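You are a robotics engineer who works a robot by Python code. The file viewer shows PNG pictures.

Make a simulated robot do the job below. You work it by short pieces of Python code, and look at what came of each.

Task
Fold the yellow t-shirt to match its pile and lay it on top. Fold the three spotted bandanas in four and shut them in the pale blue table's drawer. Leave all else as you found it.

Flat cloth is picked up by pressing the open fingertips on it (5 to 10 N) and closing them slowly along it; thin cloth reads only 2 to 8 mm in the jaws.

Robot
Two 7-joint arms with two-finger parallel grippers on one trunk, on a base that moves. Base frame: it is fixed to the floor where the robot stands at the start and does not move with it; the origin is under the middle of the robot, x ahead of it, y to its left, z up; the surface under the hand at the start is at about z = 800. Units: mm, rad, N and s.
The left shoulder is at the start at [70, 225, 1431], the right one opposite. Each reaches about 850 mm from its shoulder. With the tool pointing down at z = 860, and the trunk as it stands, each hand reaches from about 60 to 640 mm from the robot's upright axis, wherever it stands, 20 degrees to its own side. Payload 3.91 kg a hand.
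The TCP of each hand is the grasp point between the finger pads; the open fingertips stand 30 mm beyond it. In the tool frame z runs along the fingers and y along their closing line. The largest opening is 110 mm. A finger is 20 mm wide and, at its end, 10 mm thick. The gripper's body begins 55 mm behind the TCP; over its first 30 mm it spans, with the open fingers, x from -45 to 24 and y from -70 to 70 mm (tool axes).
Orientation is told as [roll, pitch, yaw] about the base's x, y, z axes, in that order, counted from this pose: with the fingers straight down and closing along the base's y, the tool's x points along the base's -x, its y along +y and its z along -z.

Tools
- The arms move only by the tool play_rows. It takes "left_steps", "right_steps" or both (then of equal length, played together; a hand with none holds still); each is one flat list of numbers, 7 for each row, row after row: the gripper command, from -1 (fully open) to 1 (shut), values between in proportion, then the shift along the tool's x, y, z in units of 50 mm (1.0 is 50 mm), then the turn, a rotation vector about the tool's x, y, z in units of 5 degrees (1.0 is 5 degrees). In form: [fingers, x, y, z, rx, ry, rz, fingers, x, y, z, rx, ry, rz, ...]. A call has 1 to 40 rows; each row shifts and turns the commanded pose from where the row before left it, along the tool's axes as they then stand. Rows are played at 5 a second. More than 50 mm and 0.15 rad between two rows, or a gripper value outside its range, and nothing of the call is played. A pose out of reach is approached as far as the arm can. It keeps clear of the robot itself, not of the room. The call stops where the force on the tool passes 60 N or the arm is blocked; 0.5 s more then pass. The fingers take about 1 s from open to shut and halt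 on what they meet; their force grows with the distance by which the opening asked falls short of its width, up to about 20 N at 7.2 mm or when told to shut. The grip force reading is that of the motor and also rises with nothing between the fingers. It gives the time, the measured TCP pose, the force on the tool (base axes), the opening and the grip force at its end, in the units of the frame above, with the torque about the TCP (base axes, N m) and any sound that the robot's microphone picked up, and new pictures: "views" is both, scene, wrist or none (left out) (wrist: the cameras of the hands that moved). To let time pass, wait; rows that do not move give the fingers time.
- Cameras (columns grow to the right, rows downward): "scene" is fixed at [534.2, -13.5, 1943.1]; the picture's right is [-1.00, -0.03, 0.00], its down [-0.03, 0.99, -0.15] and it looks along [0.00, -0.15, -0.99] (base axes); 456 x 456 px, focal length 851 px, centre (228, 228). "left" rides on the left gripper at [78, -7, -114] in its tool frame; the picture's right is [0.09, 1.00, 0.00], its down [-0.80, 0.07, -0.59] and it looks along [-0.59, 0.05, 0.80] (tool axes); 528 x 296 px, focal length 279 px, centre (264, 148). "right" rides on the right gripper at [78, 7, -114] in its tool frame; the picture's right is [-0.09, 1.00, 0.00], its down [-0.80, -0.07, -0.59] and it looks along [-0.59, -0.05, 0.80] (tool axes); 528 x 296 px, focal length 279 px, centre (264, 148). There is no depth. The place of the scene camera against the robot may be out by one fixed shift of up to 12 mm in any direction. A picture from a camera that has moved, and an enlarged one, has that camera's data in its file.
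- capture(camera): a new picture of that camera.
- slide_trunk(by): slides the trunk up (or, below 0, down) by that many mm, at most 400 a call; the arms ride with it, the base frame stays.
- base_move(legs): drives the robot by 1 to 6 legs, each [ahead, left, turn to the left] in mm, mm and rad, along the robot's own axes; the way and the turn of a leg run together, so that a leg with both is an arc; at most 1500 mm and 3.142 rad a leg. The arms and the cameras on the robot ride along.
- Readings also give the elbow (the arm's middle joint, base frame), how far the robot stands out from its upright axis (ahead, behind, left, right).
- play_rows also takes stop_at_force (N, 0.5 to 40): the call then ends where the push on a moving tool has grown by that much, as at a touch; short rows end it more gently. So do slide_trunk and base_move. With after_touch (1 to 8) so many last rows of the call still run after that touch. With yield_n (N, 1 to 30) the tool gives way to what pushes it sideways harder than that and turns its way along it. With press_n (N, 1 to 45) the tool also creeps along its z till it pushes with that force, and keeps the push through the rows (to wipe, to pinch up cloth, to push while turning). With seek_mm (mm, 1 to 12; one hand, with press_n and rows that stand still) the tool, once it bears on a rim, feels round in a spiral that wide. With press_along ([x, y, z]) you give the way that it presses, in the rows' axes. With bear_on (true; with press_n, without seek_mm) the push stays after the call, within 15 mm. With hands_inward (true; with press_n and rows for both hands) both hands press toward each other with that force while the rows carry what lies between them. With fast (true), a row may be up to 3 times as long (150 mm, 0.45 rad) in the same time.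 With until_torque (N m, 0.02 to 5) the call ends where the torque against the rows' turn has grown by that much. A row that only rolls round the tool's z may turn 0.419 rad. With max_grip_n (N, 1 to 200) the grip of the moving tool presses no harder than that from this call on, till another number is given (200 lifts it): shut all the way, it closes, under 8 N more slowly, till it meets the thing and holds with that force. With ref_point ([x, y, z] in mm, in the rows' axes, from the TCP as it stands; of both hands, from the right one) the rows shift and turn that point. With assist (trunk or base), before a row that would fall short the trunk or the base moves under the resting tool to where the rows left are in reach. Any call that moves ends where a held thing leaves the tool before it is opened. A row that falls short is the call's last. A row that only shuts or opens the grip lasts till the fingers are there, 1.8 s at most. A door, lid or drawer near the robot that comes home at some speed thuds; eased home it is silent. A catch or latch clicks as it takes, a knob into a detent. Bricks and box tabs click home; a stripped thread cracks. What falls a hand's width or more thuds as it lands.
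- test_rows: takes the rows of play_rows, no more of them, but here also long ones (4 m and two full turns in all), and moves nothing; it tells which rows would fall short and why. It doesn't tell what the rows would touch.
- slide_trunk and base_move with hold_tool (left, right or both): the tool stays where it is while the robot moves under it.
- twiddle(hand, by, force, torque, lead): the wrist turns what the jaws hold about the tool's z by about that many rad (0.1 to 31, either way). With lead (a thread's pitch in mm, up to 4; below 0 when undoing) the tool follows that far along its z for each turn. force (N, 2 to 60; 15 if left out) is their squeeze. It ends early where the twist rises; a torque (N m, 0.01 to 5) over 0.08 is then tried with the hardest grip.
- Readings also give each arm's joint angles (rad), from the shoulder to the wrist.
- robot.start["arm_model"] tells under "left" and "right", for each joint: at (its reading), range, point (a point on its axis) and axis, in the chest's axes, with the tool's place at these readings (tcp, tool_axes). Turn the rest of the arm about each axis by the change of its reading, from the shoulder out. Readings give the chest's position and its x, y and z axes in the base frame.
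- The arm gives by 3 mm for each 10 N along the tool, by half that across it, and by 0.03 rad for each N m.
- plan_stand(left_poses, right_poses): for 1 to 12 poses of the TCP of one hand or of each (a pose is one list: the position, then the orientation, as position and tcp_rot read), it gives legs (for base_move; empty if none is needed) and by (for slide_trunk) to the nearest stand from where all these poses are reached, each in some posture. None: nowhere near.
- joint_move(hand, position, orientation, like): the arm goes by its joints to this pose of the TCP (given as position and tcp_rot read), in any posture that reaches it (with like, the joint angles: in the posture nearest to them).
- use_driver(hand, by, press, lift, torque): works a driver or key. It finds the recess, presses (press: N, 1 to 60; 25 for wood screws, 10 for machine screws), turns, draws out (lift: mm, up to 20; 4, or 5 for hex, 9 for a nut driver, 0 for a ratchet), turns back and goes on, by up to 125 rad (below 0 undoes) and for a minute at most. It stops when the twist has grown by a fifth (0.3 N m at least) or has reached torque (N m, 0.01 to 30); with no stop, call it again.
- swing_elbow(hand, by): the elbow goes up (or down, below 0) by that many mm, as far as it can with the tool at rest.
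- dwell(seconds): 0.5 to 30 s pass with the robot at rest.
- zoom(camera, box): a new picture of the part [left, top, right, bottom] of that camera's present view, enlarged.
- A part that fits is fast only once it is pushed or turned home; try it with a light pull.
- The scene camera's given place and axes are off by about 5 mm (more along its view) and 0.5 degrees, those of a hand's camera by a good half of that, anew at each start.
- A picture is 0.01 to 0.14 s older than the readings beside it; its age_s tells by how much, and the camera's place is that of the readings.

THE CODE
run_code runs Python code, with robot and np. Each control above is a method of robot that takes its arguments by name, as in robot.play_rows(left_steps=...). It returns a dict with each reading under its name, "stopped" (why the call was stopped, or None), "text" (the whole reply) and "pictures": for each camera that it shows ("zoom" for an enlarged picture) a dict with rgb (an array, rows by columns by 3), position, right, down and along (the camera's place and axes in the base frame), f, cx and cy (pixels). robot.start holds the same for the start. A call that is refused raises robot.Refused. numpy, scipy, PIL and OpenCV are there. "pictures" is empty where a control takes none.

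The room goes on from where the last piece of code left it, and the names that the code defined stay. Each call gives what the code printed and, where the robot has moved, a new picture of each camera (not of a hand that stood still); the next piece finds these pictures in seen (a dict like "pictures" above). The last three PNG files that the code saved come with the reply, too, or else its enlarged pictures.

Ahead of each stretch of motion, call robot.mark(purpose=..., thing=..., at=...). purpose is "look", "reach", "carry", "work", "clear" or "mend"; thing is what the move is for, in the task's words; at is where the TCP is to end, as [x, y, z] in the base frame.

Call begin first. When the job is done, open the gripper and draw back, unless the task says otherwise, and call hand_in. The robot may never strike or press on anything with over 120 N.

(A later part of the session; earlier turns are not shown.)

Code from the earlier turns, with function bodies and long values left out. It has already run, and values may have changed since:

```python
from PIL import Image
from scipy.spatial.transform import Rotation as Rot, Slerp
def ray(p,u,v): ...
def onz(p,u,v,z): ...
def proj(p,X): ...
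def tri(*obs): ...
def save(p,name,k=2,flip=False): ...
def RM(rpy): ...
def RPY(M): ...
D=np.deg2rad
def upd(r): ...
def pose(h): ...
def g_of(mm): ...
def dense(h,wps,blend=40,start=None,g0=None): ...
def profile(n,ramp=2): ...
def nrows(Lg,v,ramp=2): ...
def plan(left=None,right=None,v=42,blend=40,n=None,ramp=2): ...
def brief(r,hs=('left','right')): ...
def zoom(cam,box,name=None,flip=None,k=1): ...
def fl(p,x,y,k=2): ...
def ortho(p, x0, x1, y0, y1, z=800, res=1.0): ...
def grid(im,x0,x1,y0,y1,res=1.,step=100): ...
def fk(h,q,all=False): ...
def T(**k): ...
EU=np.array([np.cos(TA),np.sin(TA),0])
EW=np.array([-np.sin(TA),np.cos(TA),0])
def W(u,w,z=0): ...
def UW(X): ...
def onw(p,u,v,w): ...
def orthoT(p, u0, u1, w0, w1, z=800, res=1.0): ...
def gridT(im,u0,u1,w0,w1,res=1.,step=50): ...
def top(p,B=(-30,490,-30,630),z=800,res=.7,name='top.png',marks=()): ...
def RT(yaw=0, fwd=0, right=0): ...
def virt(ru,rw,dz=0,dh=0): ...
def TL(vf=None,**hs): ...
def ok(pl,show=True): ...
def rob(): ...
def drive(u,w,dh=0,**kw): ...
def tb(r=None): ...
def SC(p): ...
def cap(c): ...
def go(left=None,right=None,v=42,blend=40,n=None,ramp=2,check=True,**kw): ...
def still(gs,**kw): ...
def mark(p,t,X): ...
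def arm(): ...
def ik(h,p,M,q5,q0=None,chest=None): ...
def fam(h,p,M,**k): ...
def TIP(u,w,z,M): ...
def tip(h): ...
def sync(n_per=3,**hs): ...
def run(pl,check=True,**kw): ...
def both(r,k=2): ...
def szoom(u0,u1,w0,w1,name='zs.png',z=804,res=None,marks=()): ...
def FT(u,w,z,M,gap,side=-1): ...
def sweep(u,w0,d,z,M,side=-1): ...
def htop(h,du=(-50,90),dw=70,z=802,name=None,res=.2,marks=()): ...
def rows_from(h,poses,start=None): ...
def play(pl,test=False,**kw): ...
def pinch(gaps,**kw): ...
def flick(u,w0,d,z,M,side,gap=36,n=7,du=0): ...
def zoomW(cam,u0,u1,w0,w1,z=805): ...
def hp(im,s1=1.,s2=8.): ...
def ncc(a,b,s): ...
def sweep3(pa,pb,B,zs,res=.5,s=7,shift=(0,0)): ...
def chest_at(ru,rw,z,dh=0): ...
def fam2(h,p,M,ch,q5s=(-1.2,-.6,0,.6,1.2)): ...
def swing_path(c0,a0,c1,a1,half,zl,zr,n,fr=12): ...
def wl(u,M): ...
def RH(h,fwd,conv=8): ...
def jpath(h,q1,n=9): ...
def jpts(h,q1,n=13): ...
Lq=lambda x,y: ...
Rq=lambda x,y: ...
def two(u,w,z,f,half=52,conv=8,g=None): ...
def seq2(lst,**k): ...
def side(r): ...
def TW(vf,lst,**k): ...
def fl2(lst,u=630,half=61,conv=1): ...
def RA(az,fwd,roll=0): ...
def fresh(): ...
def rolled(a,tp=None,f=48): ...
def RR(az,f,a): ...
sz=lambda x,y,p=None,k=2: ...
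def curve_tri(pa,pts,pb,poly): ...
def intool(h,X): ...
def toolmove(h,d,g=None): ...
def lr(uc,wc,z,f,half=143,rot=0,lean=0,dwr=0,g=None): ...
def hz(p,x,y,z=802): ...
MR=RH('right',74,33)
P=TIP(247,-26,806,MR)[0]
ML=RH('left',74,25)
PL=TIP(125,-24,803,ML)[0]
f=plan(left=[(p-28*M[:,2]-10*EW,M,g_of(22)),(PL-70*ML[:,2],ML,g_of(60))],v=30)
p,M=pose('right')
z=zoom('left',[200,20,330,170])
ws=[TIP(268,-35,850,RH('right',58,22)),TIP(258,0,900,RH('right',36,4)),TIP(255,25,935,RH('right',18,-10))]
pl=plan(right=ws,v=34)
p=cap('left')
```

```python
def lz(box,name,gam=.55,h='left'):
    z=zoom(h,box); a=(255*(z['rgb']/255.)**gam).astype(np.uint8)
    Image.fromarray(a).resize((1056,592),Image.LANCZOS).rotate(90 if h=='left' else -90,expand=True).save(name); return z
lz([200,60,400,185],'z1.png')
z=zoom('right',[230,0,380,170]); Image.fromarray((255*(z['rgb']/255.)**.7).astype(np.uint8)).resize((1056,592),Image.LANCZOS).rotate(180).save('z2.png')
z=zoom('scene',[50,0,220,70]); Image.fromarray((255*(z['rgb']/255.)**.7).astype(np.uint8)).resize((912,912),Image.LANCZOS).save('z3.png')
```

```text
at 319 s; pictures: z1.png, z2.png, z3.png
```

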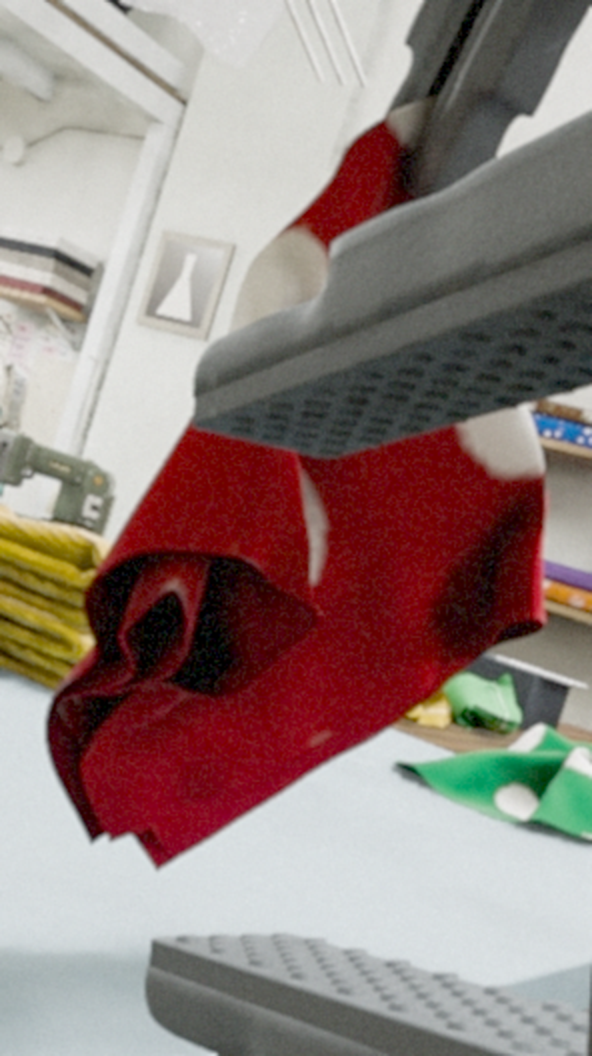

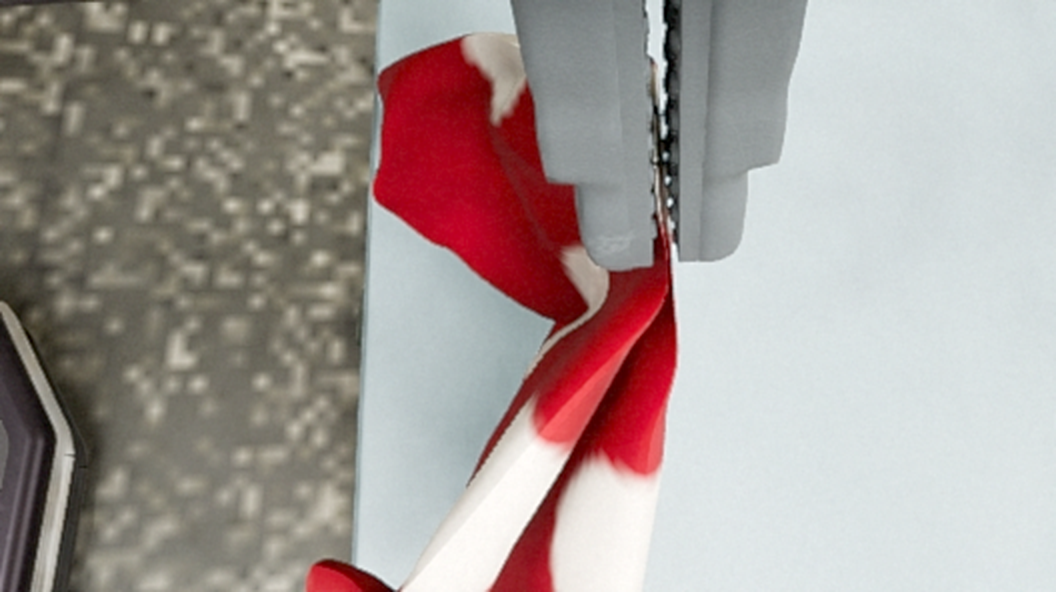

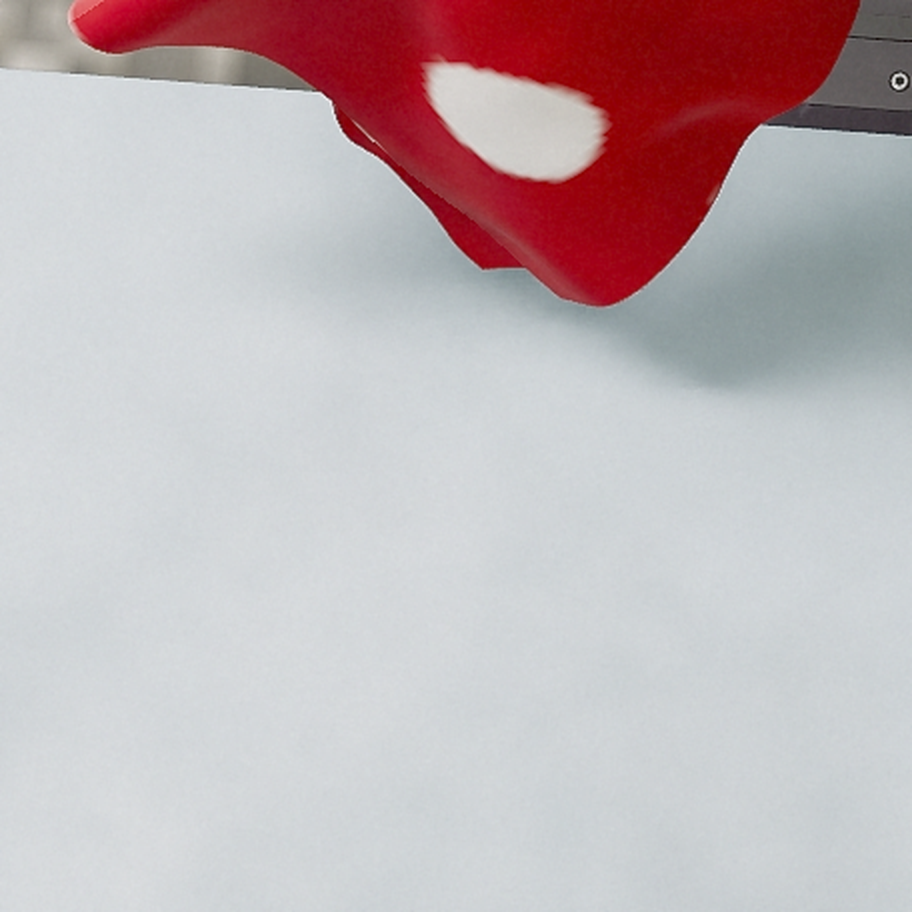

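```python
zl=zoom('left',[200,60,400,185]); pr=cap('right'); ps=cap('scene'); pl_=cap('left')
def lzc(z,x,y):  # coords in the rotated (left, +90) picture -> zoom pixel
    return (z,(1056-y)/2,x/2)
def rzc(z,x,y): return (z,y/2,(592-x)/2)
zs=SC(zoom('scene',[50,0,220,70]))
A=tri(lzc(zl,530,630),fl(pr,335,588)); print('tube1',UW(A[0]),A[1])
A=tri(lzc(zl,543,625),(zs,75/2,20/2)); print('tube? with scene',UW(A[0]),A[1])
A=tri(lzc(zl,318,612),fl(pr,361,300)); print('outer ridge end',UW(A[0]),A[1])
A=tri(lzc(zl,318,612),fl(pr,359,355)); print('outer ridge end',UW(A[0]),A[1])
A=tri(lzc(zl,160,865),(zs,485/2,268/2)); print('bottom',UW(A[0]),A[1])
print(tip('right'), UW(pl_['position']), UW(pr['position']))
z=zoom('right',[240,0,400,60]); Image.fromarray((255*(z['rgb']/255.)**.7).astype(np.uint8)).resize((1056,592),Image.LANCZOS).rotate(180).save('z2.png')
```

```text
tube1 [305.1 -22.8 926.3] [1.06141454837959, 1.0614145483795827]
tube? with scene [362.3  13.7 922.2] [15.418174824306424, 15.418174824306298]
outer ridge end [186.9 -23.8 919. ] [7.502408931310949, 7.502408931310753]
outer ridge end [209.  -17.3 915.8] [0.29090034977819784, 0.29090034977806867]
bottom [266.5  47.1 828.3] [1.0405423493524504, 1.0405423493524784]
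[ 254.5   23.8 1022.9] [ -36.3 -180.8  928. ] [ 307.5  -31.  1168.6]
at 319 s; pictures: z2.png
```

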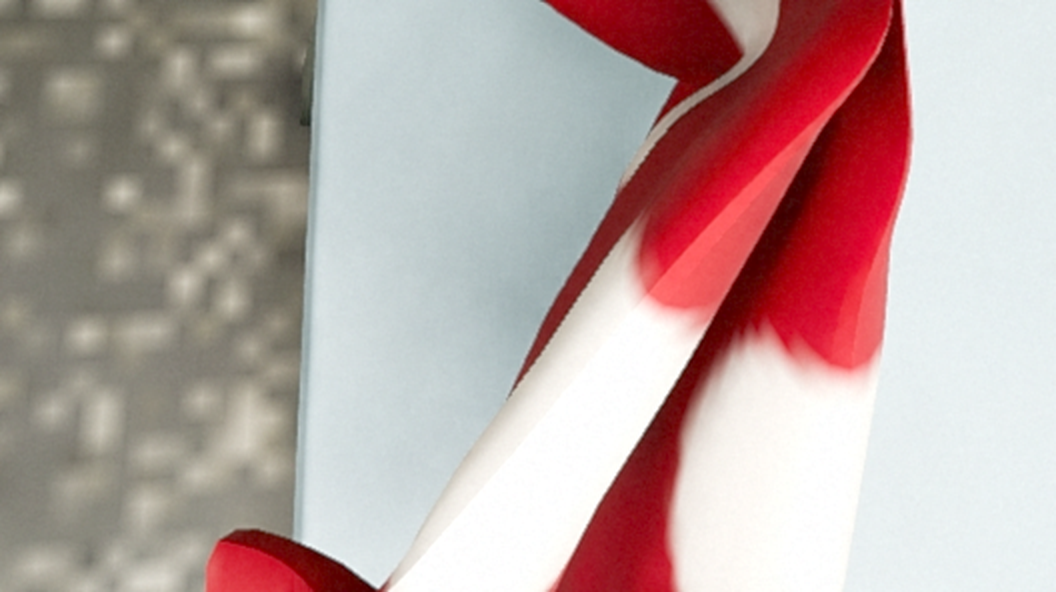

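```python
p,M=pose('right')
def Rz(a): return Rot.from_rotvec([0,0,D(a)]).as_matrix()
def Ru(a): return Rot.from_rotvec(EU*D(a)).as_matrix()
def Rw(a): return Rot.from_rotvec(-EW*D(a)).as_matrix()
ch=chest_at(235,-473,1440)
for a,ex,wr in ((-35,5,0),(-45,6,-6),(-55,8,-10)):
    M2=Rw(wr)@Ru(ex)@Rz(a)@M; P2=TIP(235,70,1020,M2)[0]
    print(a,ex,'z dir',np.round([M2[:,2]@EU,M2[:,2]@EW,M2[2,2]],2)); ok(plan(right=[(P2,M2)],v=30)); fam2('right',P2,M2,ch,q5s=(-.6,0,.6))
for az in (0,10,20):
    ML=RA(az,74); fam2('left',TIP(235,0,925,ML)[0],ML,ch)
```

```text
-35 5 z dir [ 0.3  0.2 -0.9]
    9 rows: every row is in reach
   q5 -0.6: q1 0.58 q2 -0.10 q4 1.21 q6 -1.76 q7 0.33 | q5 0.0: q1 0.58 q2 -0.05 q4 1.26 q6 -1.75 q7 -0.14 | q5 0.6: q1 0.63 q2 -0.06 q4 1.21 q6 -1.76 q7 -0.60
-45 6 z dir [ 0.2  0.2 -0.9]
    11 rows: every row is in reach
   q5 -0.6: q1 0.54 q2 -0.12 q4 1.23 q6 -1.75 q7 0.44 | q5 0.0: q1 0.53 q2 -0.07 q4 1.29 q6 -1.74 q7 -0.02 | q5 0.6: q1 0.58 q2 -0.08 q4 1.23 q6 -1.75 q7 -0.49
-55 8 z dir [ 0.2  0.2 -1. ]
    13 rows: right hand would fall short: row 11, 12 (row 11: the arm would meet the robot's body; short by 5.0 mm and 0.087 rad; another posture of the arm reaches the last pose)
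   q5 -0.6: q1 0.52 q2 -0.13 q4 1.25 q6 -1.74 q7 0.58 | q5 0.0: q1 0.51 q2 -0.09 q4 1.30 q6 -1.73 q7 0.11 | q5 0.6: q1 0.55 q2 -0.09 q4 1.25 q6 -1.74 q7 -0.35
   q5 -1.2: q1 0.64 q2 -0.99 q4 1.13 q6 -0.33 q7 -1.66 X | q5 -0.6: q1 -0.30 q2 -0.89 q4 1.29 q6 0.24 q7 -1.05 X | q5 0.0: q1 -0.44 q2 -0.53 q4 1.34 q6 0.36 q7 -0.53 X | q5 0.6: q1 -0.29 q2 -0.18 q4 1.29 q6 0.24 q7 -0.02 | q5 1.2: q1 0.17 q2 0.12 q4 1.13 q6 -0.33 q7 0.59
   q5 -1.2: q1 0.65 q2 -0.97 q4 1.22 q6 -0.54 q7 -1.61 X | q5 -0.6: q1 -0.36 q2 -0.76 q4 1.36 q6 0.11 q7 -0.92 X | q5 0.0: q1 -0.43 q2 -0.32 q4 1.41 q6 0.24 q7 -0.39 | q5 0.6: q1 -0.21 q2 0.07 q4 1.36 q6 0.11 q7 0.15 | q5 1.2: q1 0.44 q2 0.27 q4 1.22 q6 -0.54 q7 0.83
   q5 -1.2: q1 0.62 q2 -0.94 q4 1.27 q6 -0.71 q7 -1.54 X | q5 -0.6: q1 -0.38 q2 -0.57 q4 1.41 q6 0.02 q7 -0.76 X | q5 0.0: q1 -0.37 q2 -0.08 q4 1.45 q6 0.16 q7 -0.20 | q5 0.6: q1 -0.06 q2 0.30 q4 1.41 q6 0.02 q7 0.36 | q5 1.2: q1 0.76 q2 0.27 q4 1.27 q6 -0.71 q7 1.14
at 319 s; pictures: scene
```

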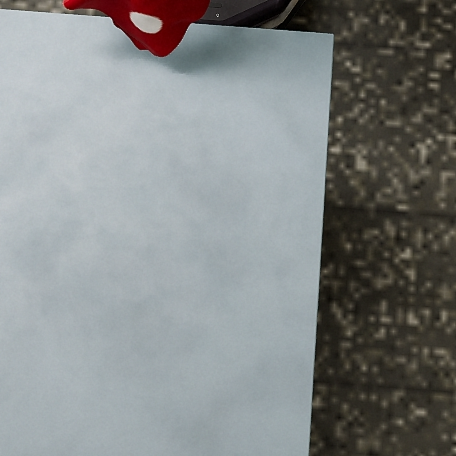

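```python
p,M=pose('right')
M2=Rw(-6)@Ru(6)@Rz(-45)@M; P2=TIP(235,70,1022,M2)[0]
ML=RA(16,76); PL=TIP(236,0,925,ML)[0]-95*ML[:,2]
mark('mend','red spotted bandana',PL)
pl=plan(right=[(P2,M2)],left=[(PL,ML,g_of(44))],v=36); r=run(pl,views='wrist'); both(r)
z=zoom('scene',[70,0,240,110]); Image.fromarray((255*(z['rgb']/255.)**.7).astype(np.uint8)).resize((912,912),Image.LANCZOS).save('z3.png')
```

```text
t 325.3 stopped None robot u,w,dh [ 235.1 -473.2    0.2] chest z 1440.3
  left uwz [ 202.9 -116.8  956.3] lean fwd/right 75.4 48.2 yaw -15.8 F [1.1, -1.4, -0.1] gap 43.7 gf 0.1
  right uwz [ 229.1   63.8 1050.4] lean fwd/right 11.5 14.1 yaw 41.7 F [-0.8, -1.3, -2.8] gap 2.6 gf 20.2
left q [-0.14, 0.47, -1.26, 1.6, 0.96, 0.01, 0.38] elbow(chest) [  33.3  342.  -273.9]
right q [0.68, -0.13, -1.07, 1.1, 1.19, -1.81, -0.96] elbow(chest) [ 258.5 -170.6 -223.7]
at 326 s; pictures: scene, right, left, l.png, r.png, z3.png
```

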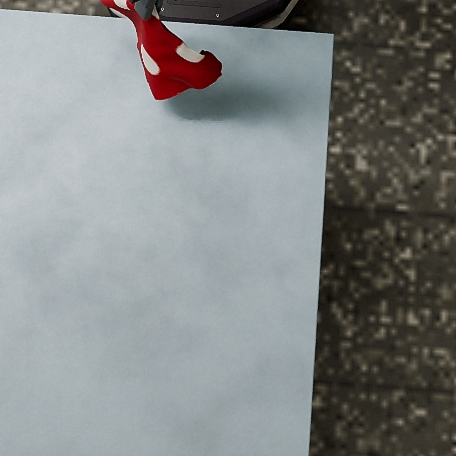

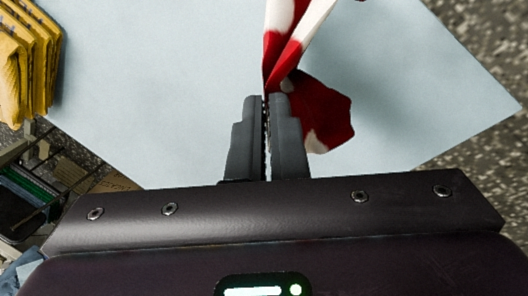

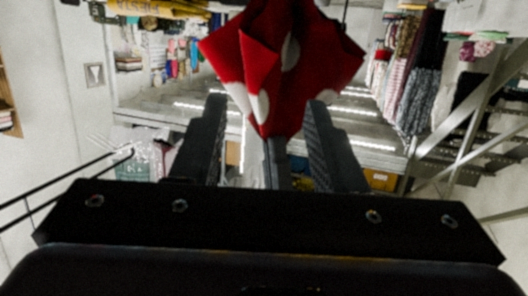

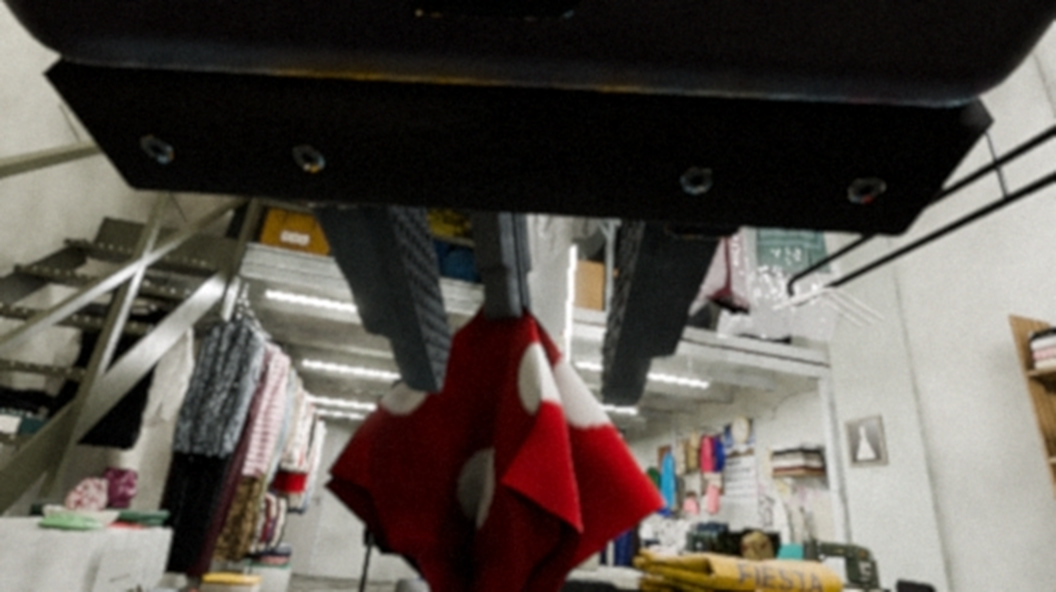

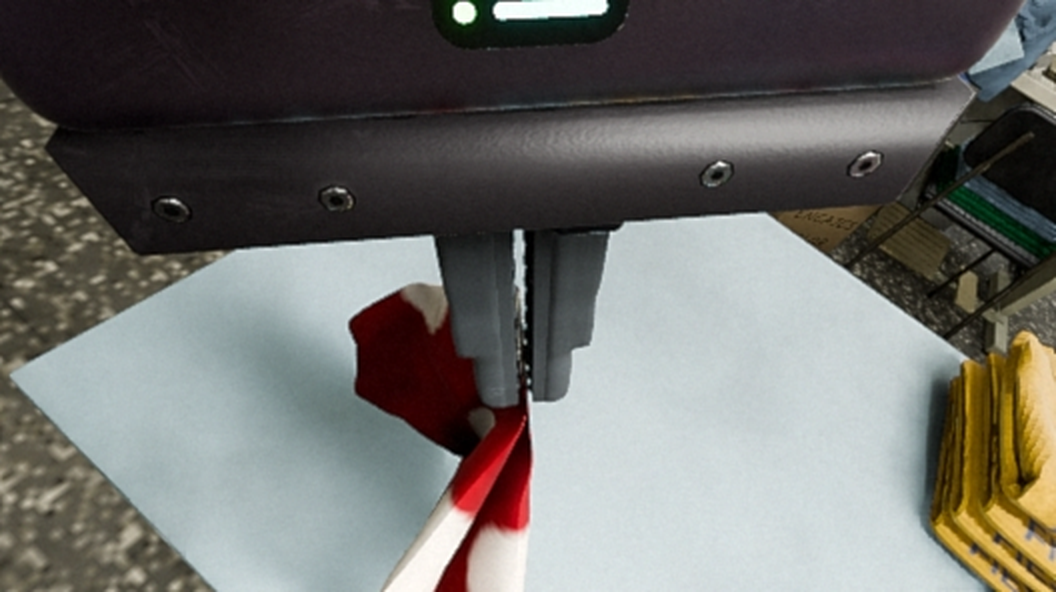

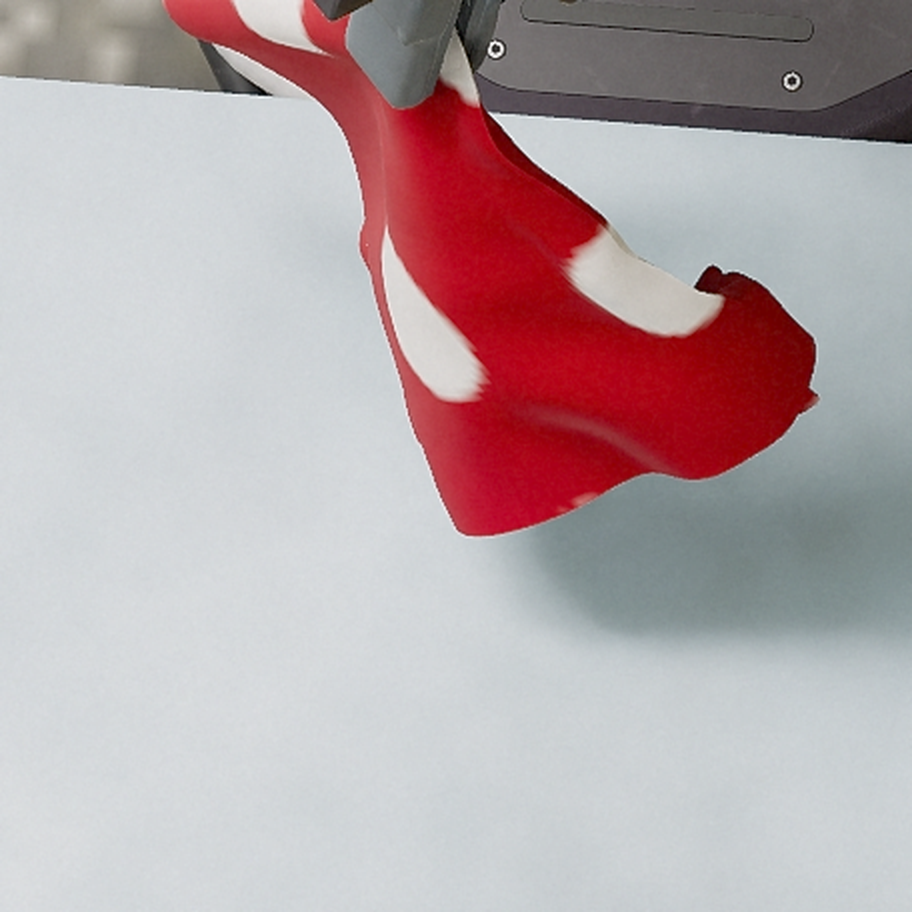

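```python
def gz(cam,box,name,gam=.6):
    z=zoom(cam,box); a=(255*(z['rgb']/255.)**gam).astype(np.uint8); im=Image.fromarray(a); im=im.resize((im.width*2,im.height*2),Image.LANCZOS)
    (im if cam=='scene' else im.rotate(180)).save(name); return SC(z) if cam=='scene' else z
zl2=gz('left',[180,0,380,120],'z1.png'); zr2=gz('right',[240,0,400,90],'z2.png')
```

```text
at 326 s; pictures: z1.png, z2.png
```

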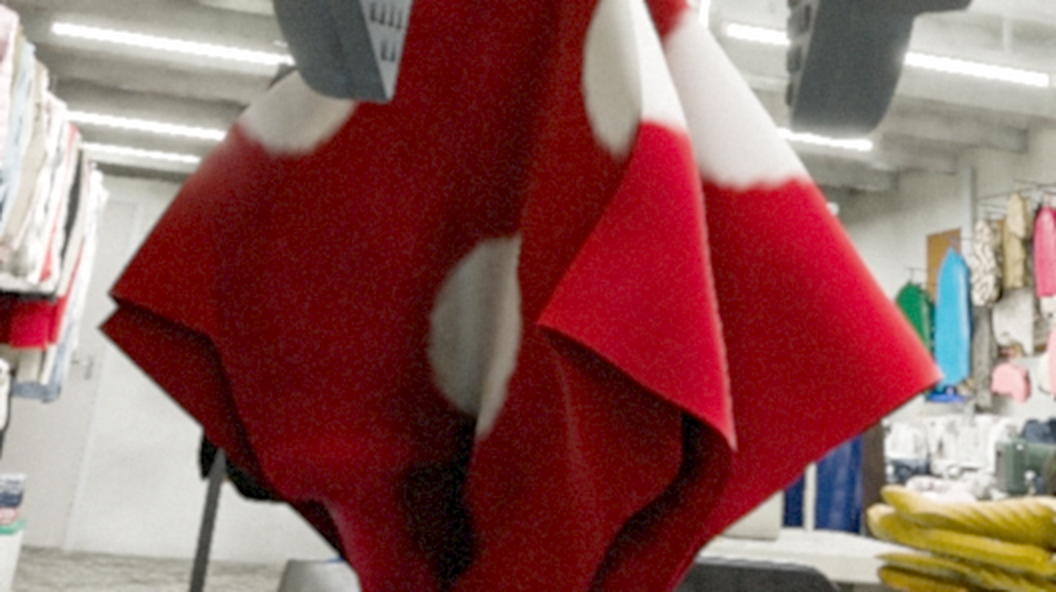

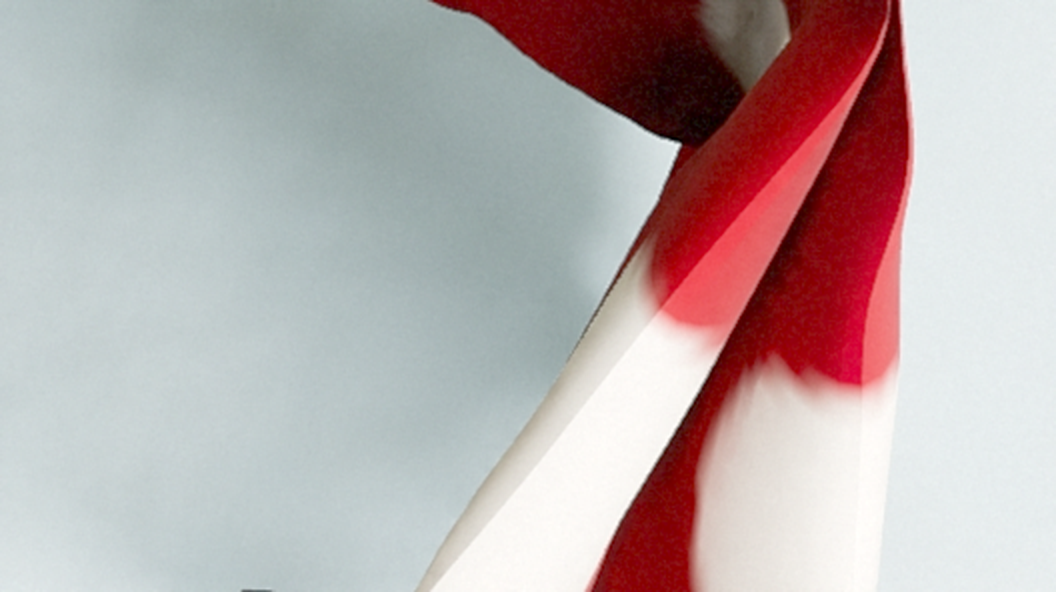

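```python
p,M=pose('right'); apex=p+5*M[:,2]+4*M[:,0]
def onsphere(ob,C,R):
    o,d=ray(*ob); b=d@(C-o); h=R*R-np.sum((o+b*d-C)**2); return UW(o+(b-np.sqrt(max(h,0)))*d)
for nm,xy in (('tip',(540,322)),('kink',(735,448)),('tube2',(940,378)),('neck',(680,430))):
    print(nm,[onsphere(fl(zl2,*xy),apex,R) for R in (148,154,160)])
print(tri(fl(zl2,640,125),fl(zr2,470,560)), UW(tri(fl(zl2,645,5),fl(zr2,660,310))[0]))
print(tip('left'))
```

```text
tip [array([220.7, -19.6, 922.6]), array([218.7, -28.9, 922. ]), array([216.8, -37.7, 921.4])]
kink [array([271.4,  27.8, 906.9]), array([261.8,   1.5, 907. ]), array([256. , -14.6, 907. ])]
tube2 [array([314. ,  26.6, 923.5]), array([299.5,  -1.2, 921.9]), array([289.3, -20.8, 920.8])]
neck [array([254.1,   9.1, 909. ]), array([248.9,  -7.2, 908.9]), array([244.6, -20.4, 908.9])]
(array([ 645.6, -461.4,  964.1]), [0.13174290183844797, 0.13174290183804555]) [246.5  36.6 994.3]
[211.  -88.8 949. ]
at 326 s; pictures: none, as the robot has not moved
```

```python
ML=RA(45,78); PG=TIP(236,-11,923,ML)[0]
mark('mend','red spotted bandana',PG)
pl=plan(left=[(PG-55*ML[:,2],ML,g_of(38))],v=30); r=run(pl,views='wrist'); both(r)
zl3=gz('left',[180,10,380,140],'z1.png')
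```

```text
t 328.3 stopped None robot u,w,dh [ 235.1 -473.2    0.2] chest z 1439.9
  left uwz [177.5 -70.3 941.4] lean fwd/right 73.3 73.2 yaw -45.8 F [2.4, -1.8, -0.8] gap 37.2 gf 0.1
  right uwz [ 228.7   63.6 1050.6] lean fwd/right 11.5 14.1 yaw 41.7 F [-0.4, -1.8, -2.8] gap 2.6 gf 20.3
left q [0.15, 0.74, -1.32, 1.53, 0.49, 0.27, 0.62] elbow(chest) [ 105.5  411.  -231.1]
right q [0.68, -0.12, -1.07, 1.11, 1.19, -1.82, -0.96] elbow(chest) [ 259.1 -172.2 -223.3]
at 328 s; pictures: scene, left, l.png, z1.png
```

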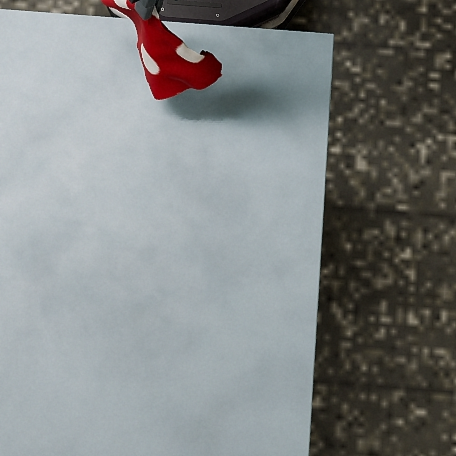

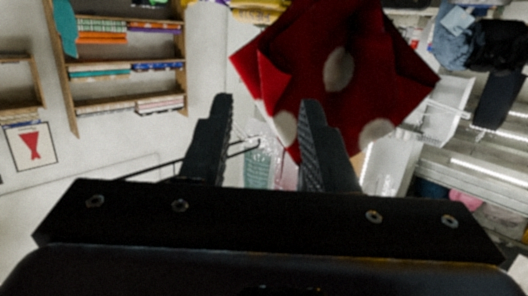

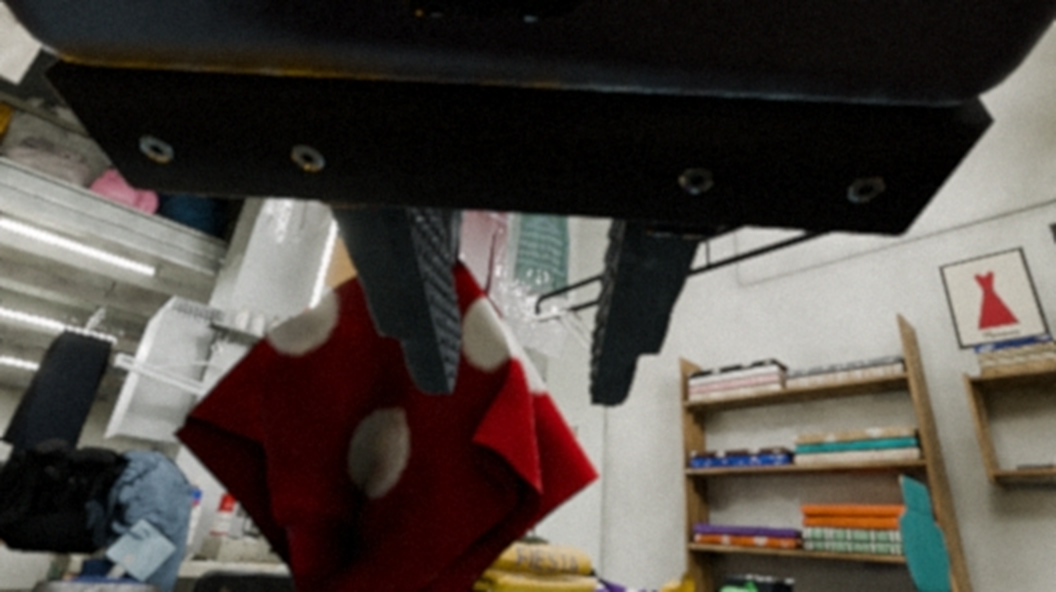

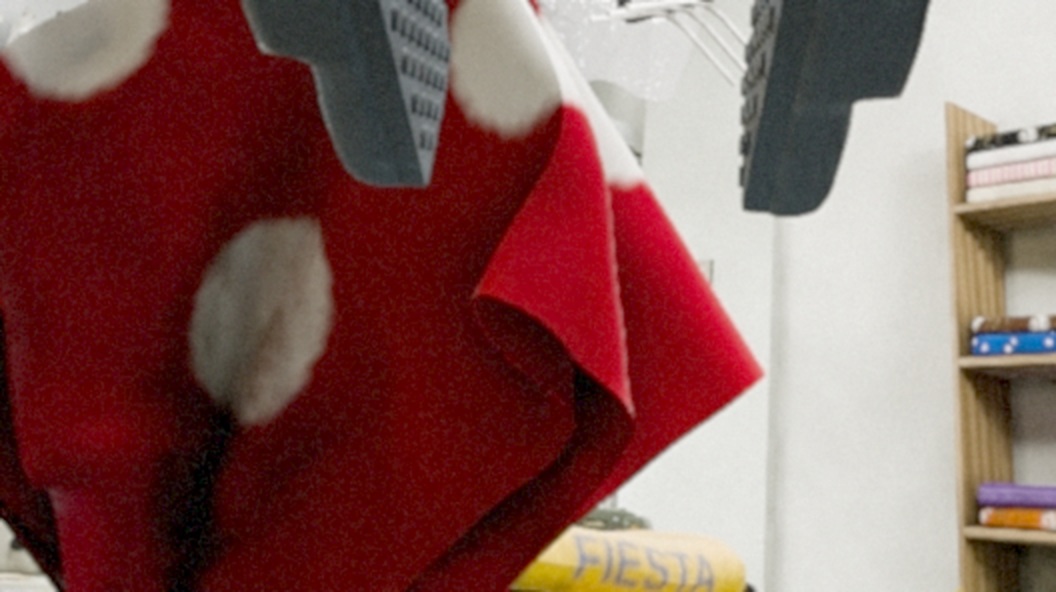

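```python
for nm,a,b in (('tip',(540,322),(475,294)),('kink',(735,448),(634,415)),('tube2',(940,378),(763,375)),('neck',(682,425),(577,385)),('spot',(640,125),(562,103))):
    X,e=tri(fl(zl2,*a),fl(zl3,*b)); print(nm,UW(X),np.round(e,1),intool('left',X))
```

```text
tip [226.7   9.3 924.7] [0.2 0.2] [-2.6 21.4 62.6]
kink [262.8   4.9 908.3] [1.4 1.4] [ 8.7 -7.2 87.9]
tube2 [306.2  11.7 922.8] [0.1 0.1] [-12.9 -33.1 119.6]
neck [254.8  11.8 911.9] [2. 2.] [ 5.4  3.3 86.4]
spot [242.2   9.6 962.8] [0.7 0.7] [-42.2  10.8  65.5]
at 328 s; pictures: none, as the robot has not moved
```

```python
pl_=cap('left'); X,e=tri(fl(zl2,110,295),fl(pl_,188,412)); print('wing',UW(X),e)
ML=RA(62,80); PG=TIP(247,13,924,ML)[0]
mark('mend','red spotted bandana',PG)
pl=plan(left=[(PG-36*ML[:,2],ML,g_of(28)),(PG,ML,g_of(28))],v=22,blend=15); r=run(pl,views='wrist')
zl3=gz('left',[180,10,380,140],'z1.png'); both(r)
```

```text
wing [146.5  95.  926.8] [1.012598623078127, 1.0125986230778903]
t 330.6 stopped None robot u,w,dh [ 235.1 -473.2    0.2] chest z 1439.9
  left uwz [220.5  -0.5 928.9] lean fwd/right 69.7 78.8 yaw -61.4 F [3.2, 0.0, -1.7] gap 27.6 gf 0.1
  right uwz [ 228.3   63.7 1050.4] lean fwd/right 11.5 14.1 yaw 41.7 F [-0.5, -1.8, -2.9] gap 2.6 gf 19.6
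left q [0.42, 0.56, -1.36, 1.19, 0.18, 0.55, 0.66] elbow(chest) [ 178.   365.6 -238.8]
right q [0.68, -0.12, -1.08, 1.11, 1.19, -1.82, -0.96] elbow(chest) [ 258.4 -172.1 -223.2]
at 331 s; pictures: scene, left, z1.png, l.png
```

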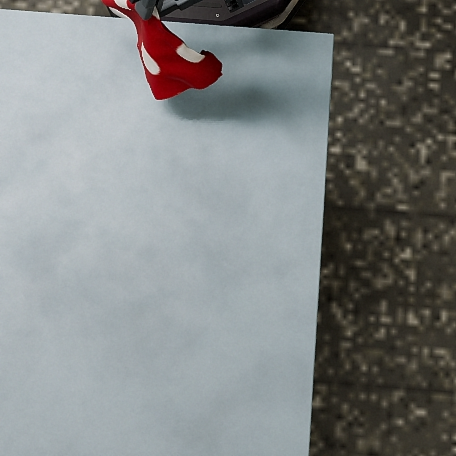

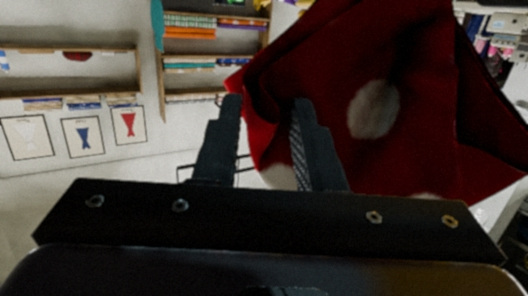

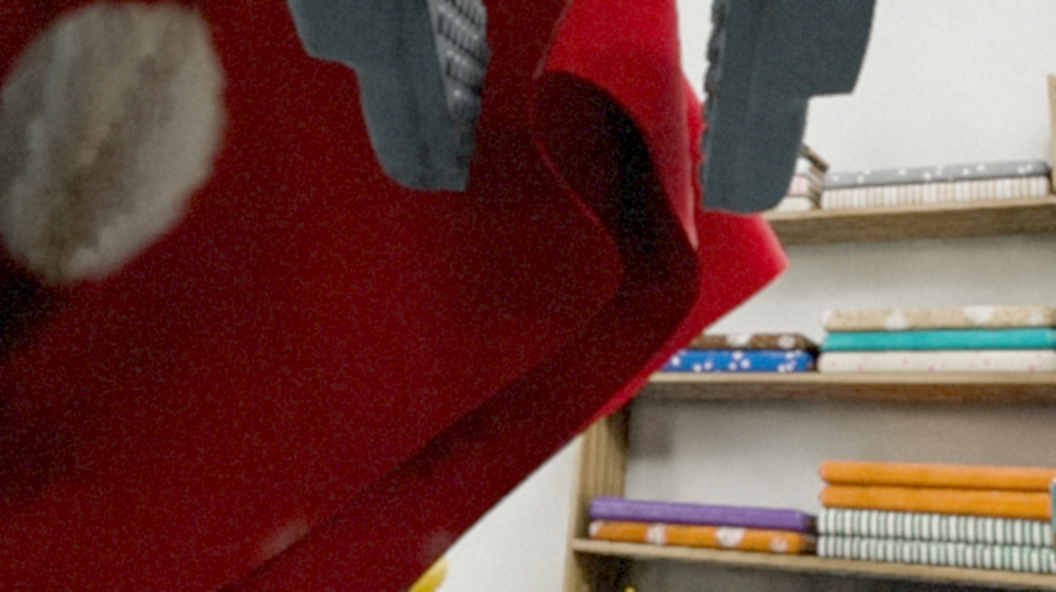

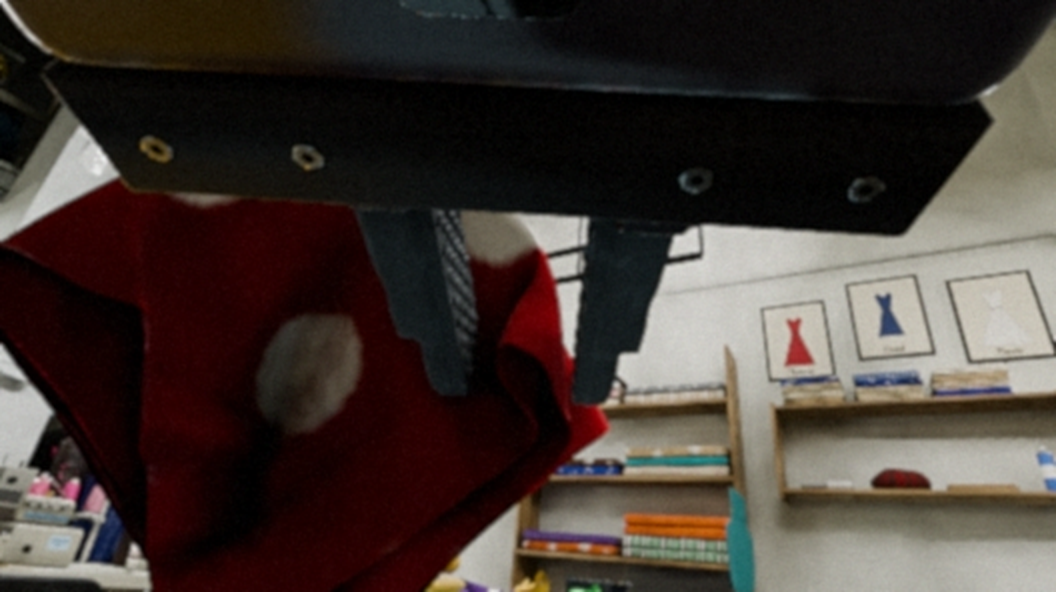

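```python
still({'left':[g_of(14),1,1,1,1,1]})
MLs=RT(-90,36)
Mm=Slerp([0,1],Rot.from_matrix(np.array([pose('left')[1],MLs])))([.3,.55]).as_matrix()
mark('mend','red spotted bandana',TIP(150,100,1185,MLs)[0])
pl=plan(left=[TIP(185,10,955,Mm[0]),TIP(135,40,1015,Mm[1])],v=34); r=run(pl,views='wrist'); both(r)
```

```text
t 333.0 stopped None robot u,w,dh [ 235.1 -473.2    0.2] chest z 1439.9
  left uwz [220.4  -0.1 928.9] lean fwd/right 70.0 78.9 yaw -60.2 F [3.6, 0.4, -1.8] gap 2.2 gf 20.0
  right uwz [ 228.5   63.8 1050.3] lean fwd/right 11.5 14.1 yaw 41.7 F [-0.4, -1.7, -2.8] gap 2.6 gf 20.1
t 335.5 stopped None robot u,w,dh [ 235.1 -473.2    0.2] chest z 1439.3
  left uwz [ 120.4   24.1 1035.9] lean fwd/right 37.2 36.4 yaw -89.5 F [5.4, -0.5, -1.1] gap 2.2 gf 19.3
  right uwz [ 227.5   64.  1051.4] lean fwd/right 11.4 13.9 yaw 41.6 F [-3.7, -2.3, -3.2] gap 2.6 gf 19.8
left q [0.78, 1.02, -1.41, 1.89, -0.29, -0.32, 0.53] elbow(chest) [ 189.4  467.8 -119.9]
right q [0.68, -0.12, -1.08, 1.11, 1.19, -1.82, -0.95] elbow(chest) [ 258.2 -172.5 -222.5]
at 336 s; pictures: scene, left, l.png
```

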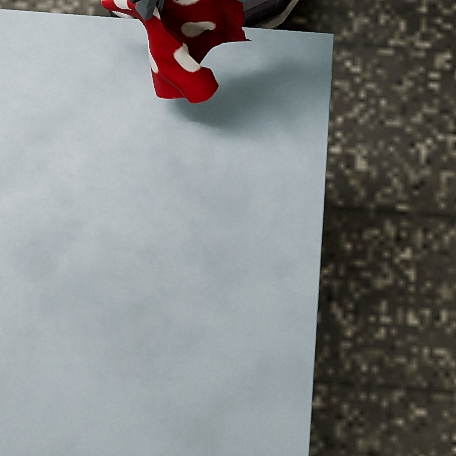

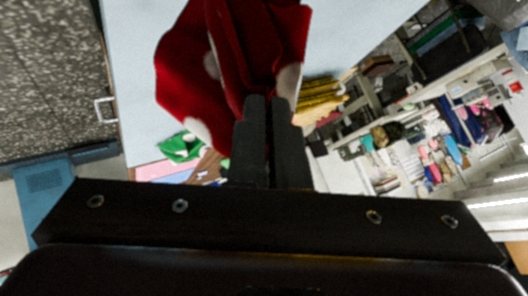

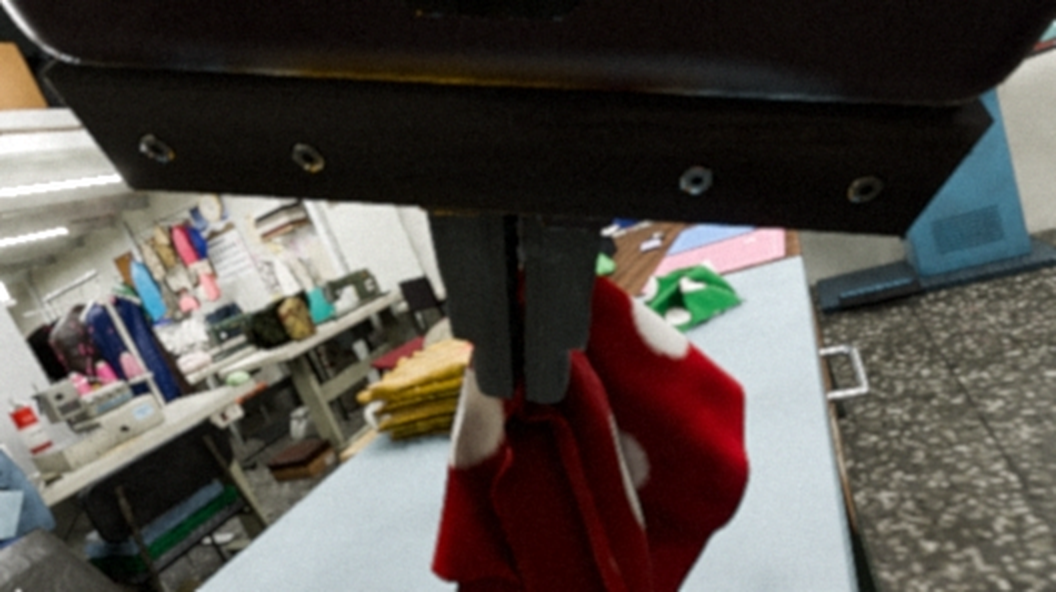

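```python
p,M=pose('right')
mark('mend','red spotted bandana',TIP(150,90,1205,MLs)[0])
MRg=RA(-40,66)
still({'right':[g_of(24)]*3})
pl=sync(6,left=[TIP(120,45,1060,Slerp([0,1],Rot.from_matrix(np.array([pose('left')[1],MLs])))(.3).as_matrix()),TIP(125,65,1140,RT(-90,38,8)),TIP(140,90,1205,RT(-90,38))],
 right=[(p+55*EU-25*EW+np.array([0,0,12]),Rw(-14)@Ru(10)@M,g_of(30)),TIP(350,10,1000,RA(-42,45))+(g_of(30),),TIP(365,-5,965,MRg)+(g_of(30),)])
r=run(pl,views='wrist'); both(r)
zs=gz('scene',[50,0,300,180],'z3.png',.8)
```

```text
t 336.9 stopped None robot u,w,dh [ 235.1 -473.2    0.2] chest z 1439.3
  left uwz [ 119.5   24.  1035.9] lean fwd/right 37.2 36.4 yaw -89.4 F [3.0, -0.6, -0.7] gap 2.2 gf 20.0
  right uwz [ 228.3   64.3 1050.8] lean fwd/right 11.3 14.0 yaw 41.6 F [-1.1, -1.5, -1.7] gap 23.8 gf 0.1
t 344.3 stopped None robot u,w,dh [ 235.1 -473.2    0.2] chest z 1440.7
  left uwz [ 141.8   71.1 1229.5] lean fwd/right 38.1 -0.2 yaw -89.9 F [0.3, -2.4, 0.4] gap 2.2 gf 20.1
  right uwz [383.2 -26.4 977.4] lean fwd/right 59.8 -55.0 yaw 40.0 F [-1.7, -1.0, 0.8] gap 29.8 gf 0.1
left q [1.52, 0.6, -1.46, 1.93, -1.47, -0.66, 1.25] elbow(chest) [323.7 379.3 -10.7]
right q [-0.34, -0.04, 0.29, 1.69, -0.93, -0.24, -0.16] elbow(chest) [ -16.6 -219.1 -288.7]
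at 345 s; pictures: scene, right, left, l.png, r.png, z3.png
```

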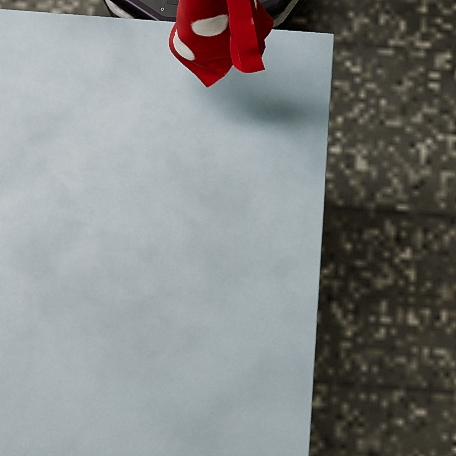

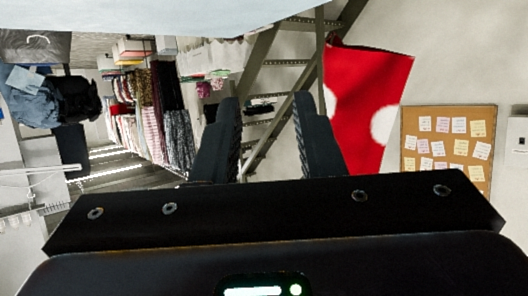

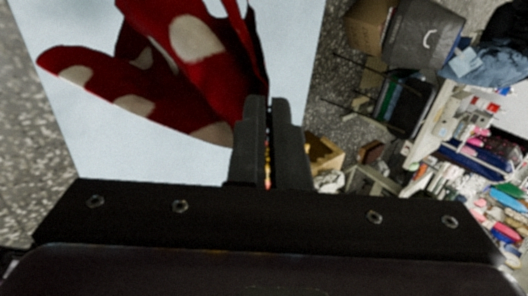

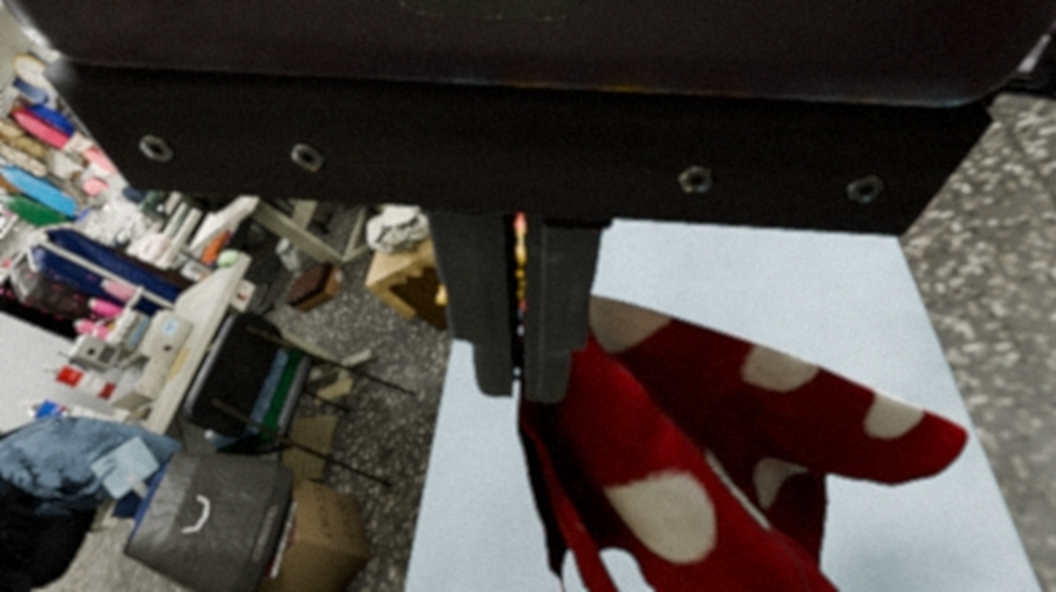

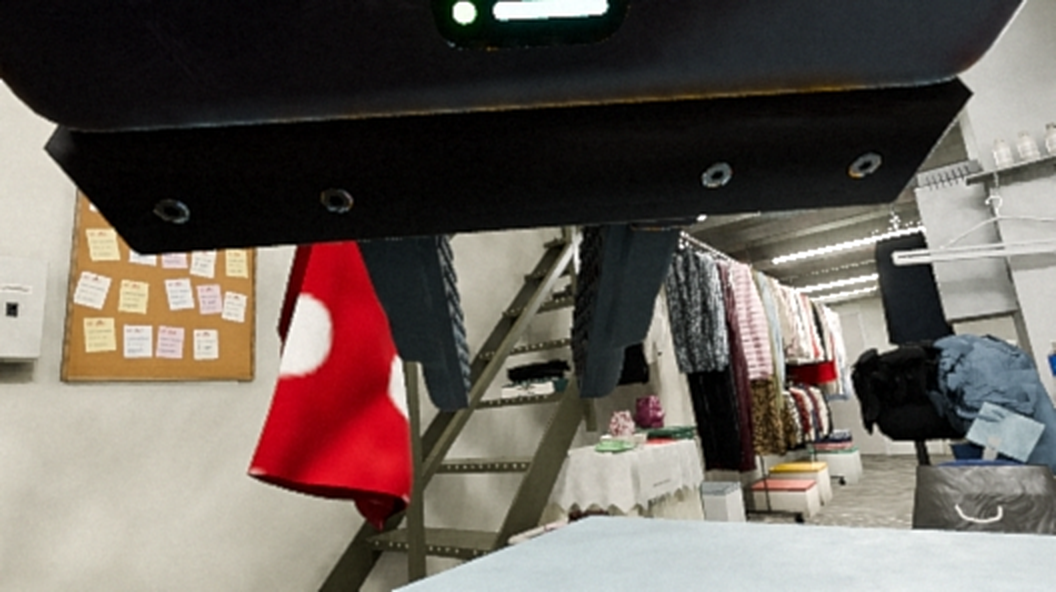

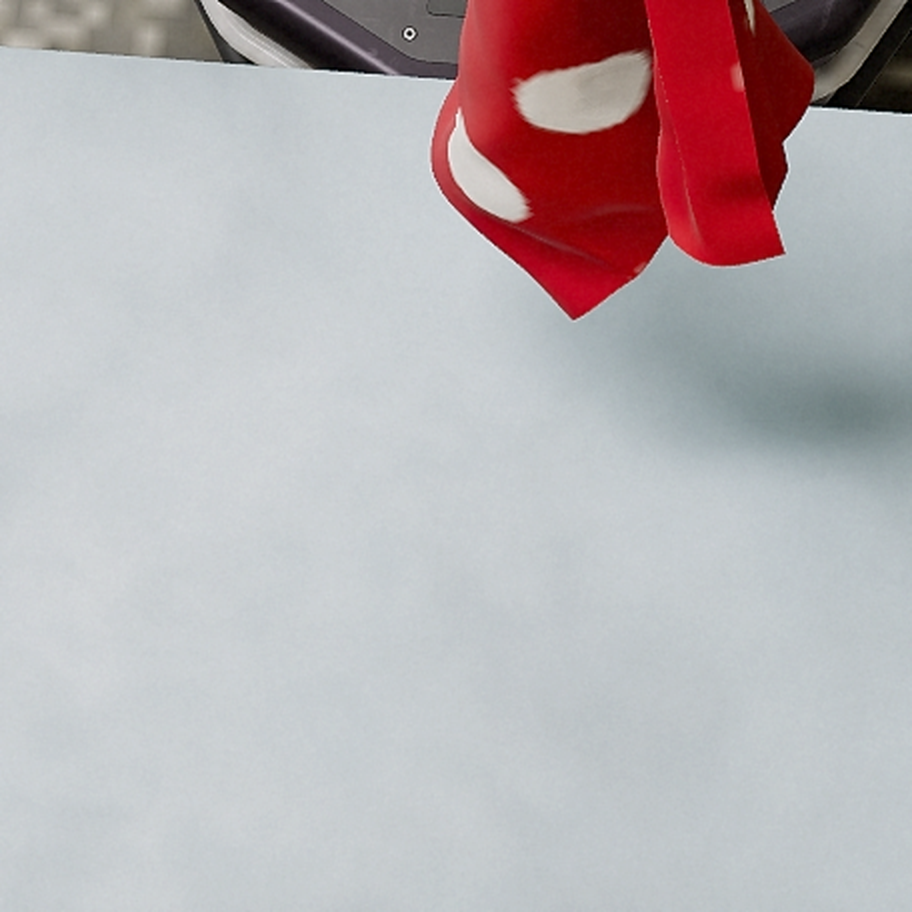

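```python
zl=gz('left',[15,10,160,110],'z1.png'); zr=gz('right',[310,10,420,130],'z2.png',.9)
pl_=cap('left'); pr=cap('right')
X,e=tri(fl(pl_,965,435),fl(pr,250,472)); print(UW(X),e)
```

```text
[205.7  -5.4 939.1] [0.3697934068954323, 0.3697934068954754]
at 345 s; pictures: z1.png, z2.png
```

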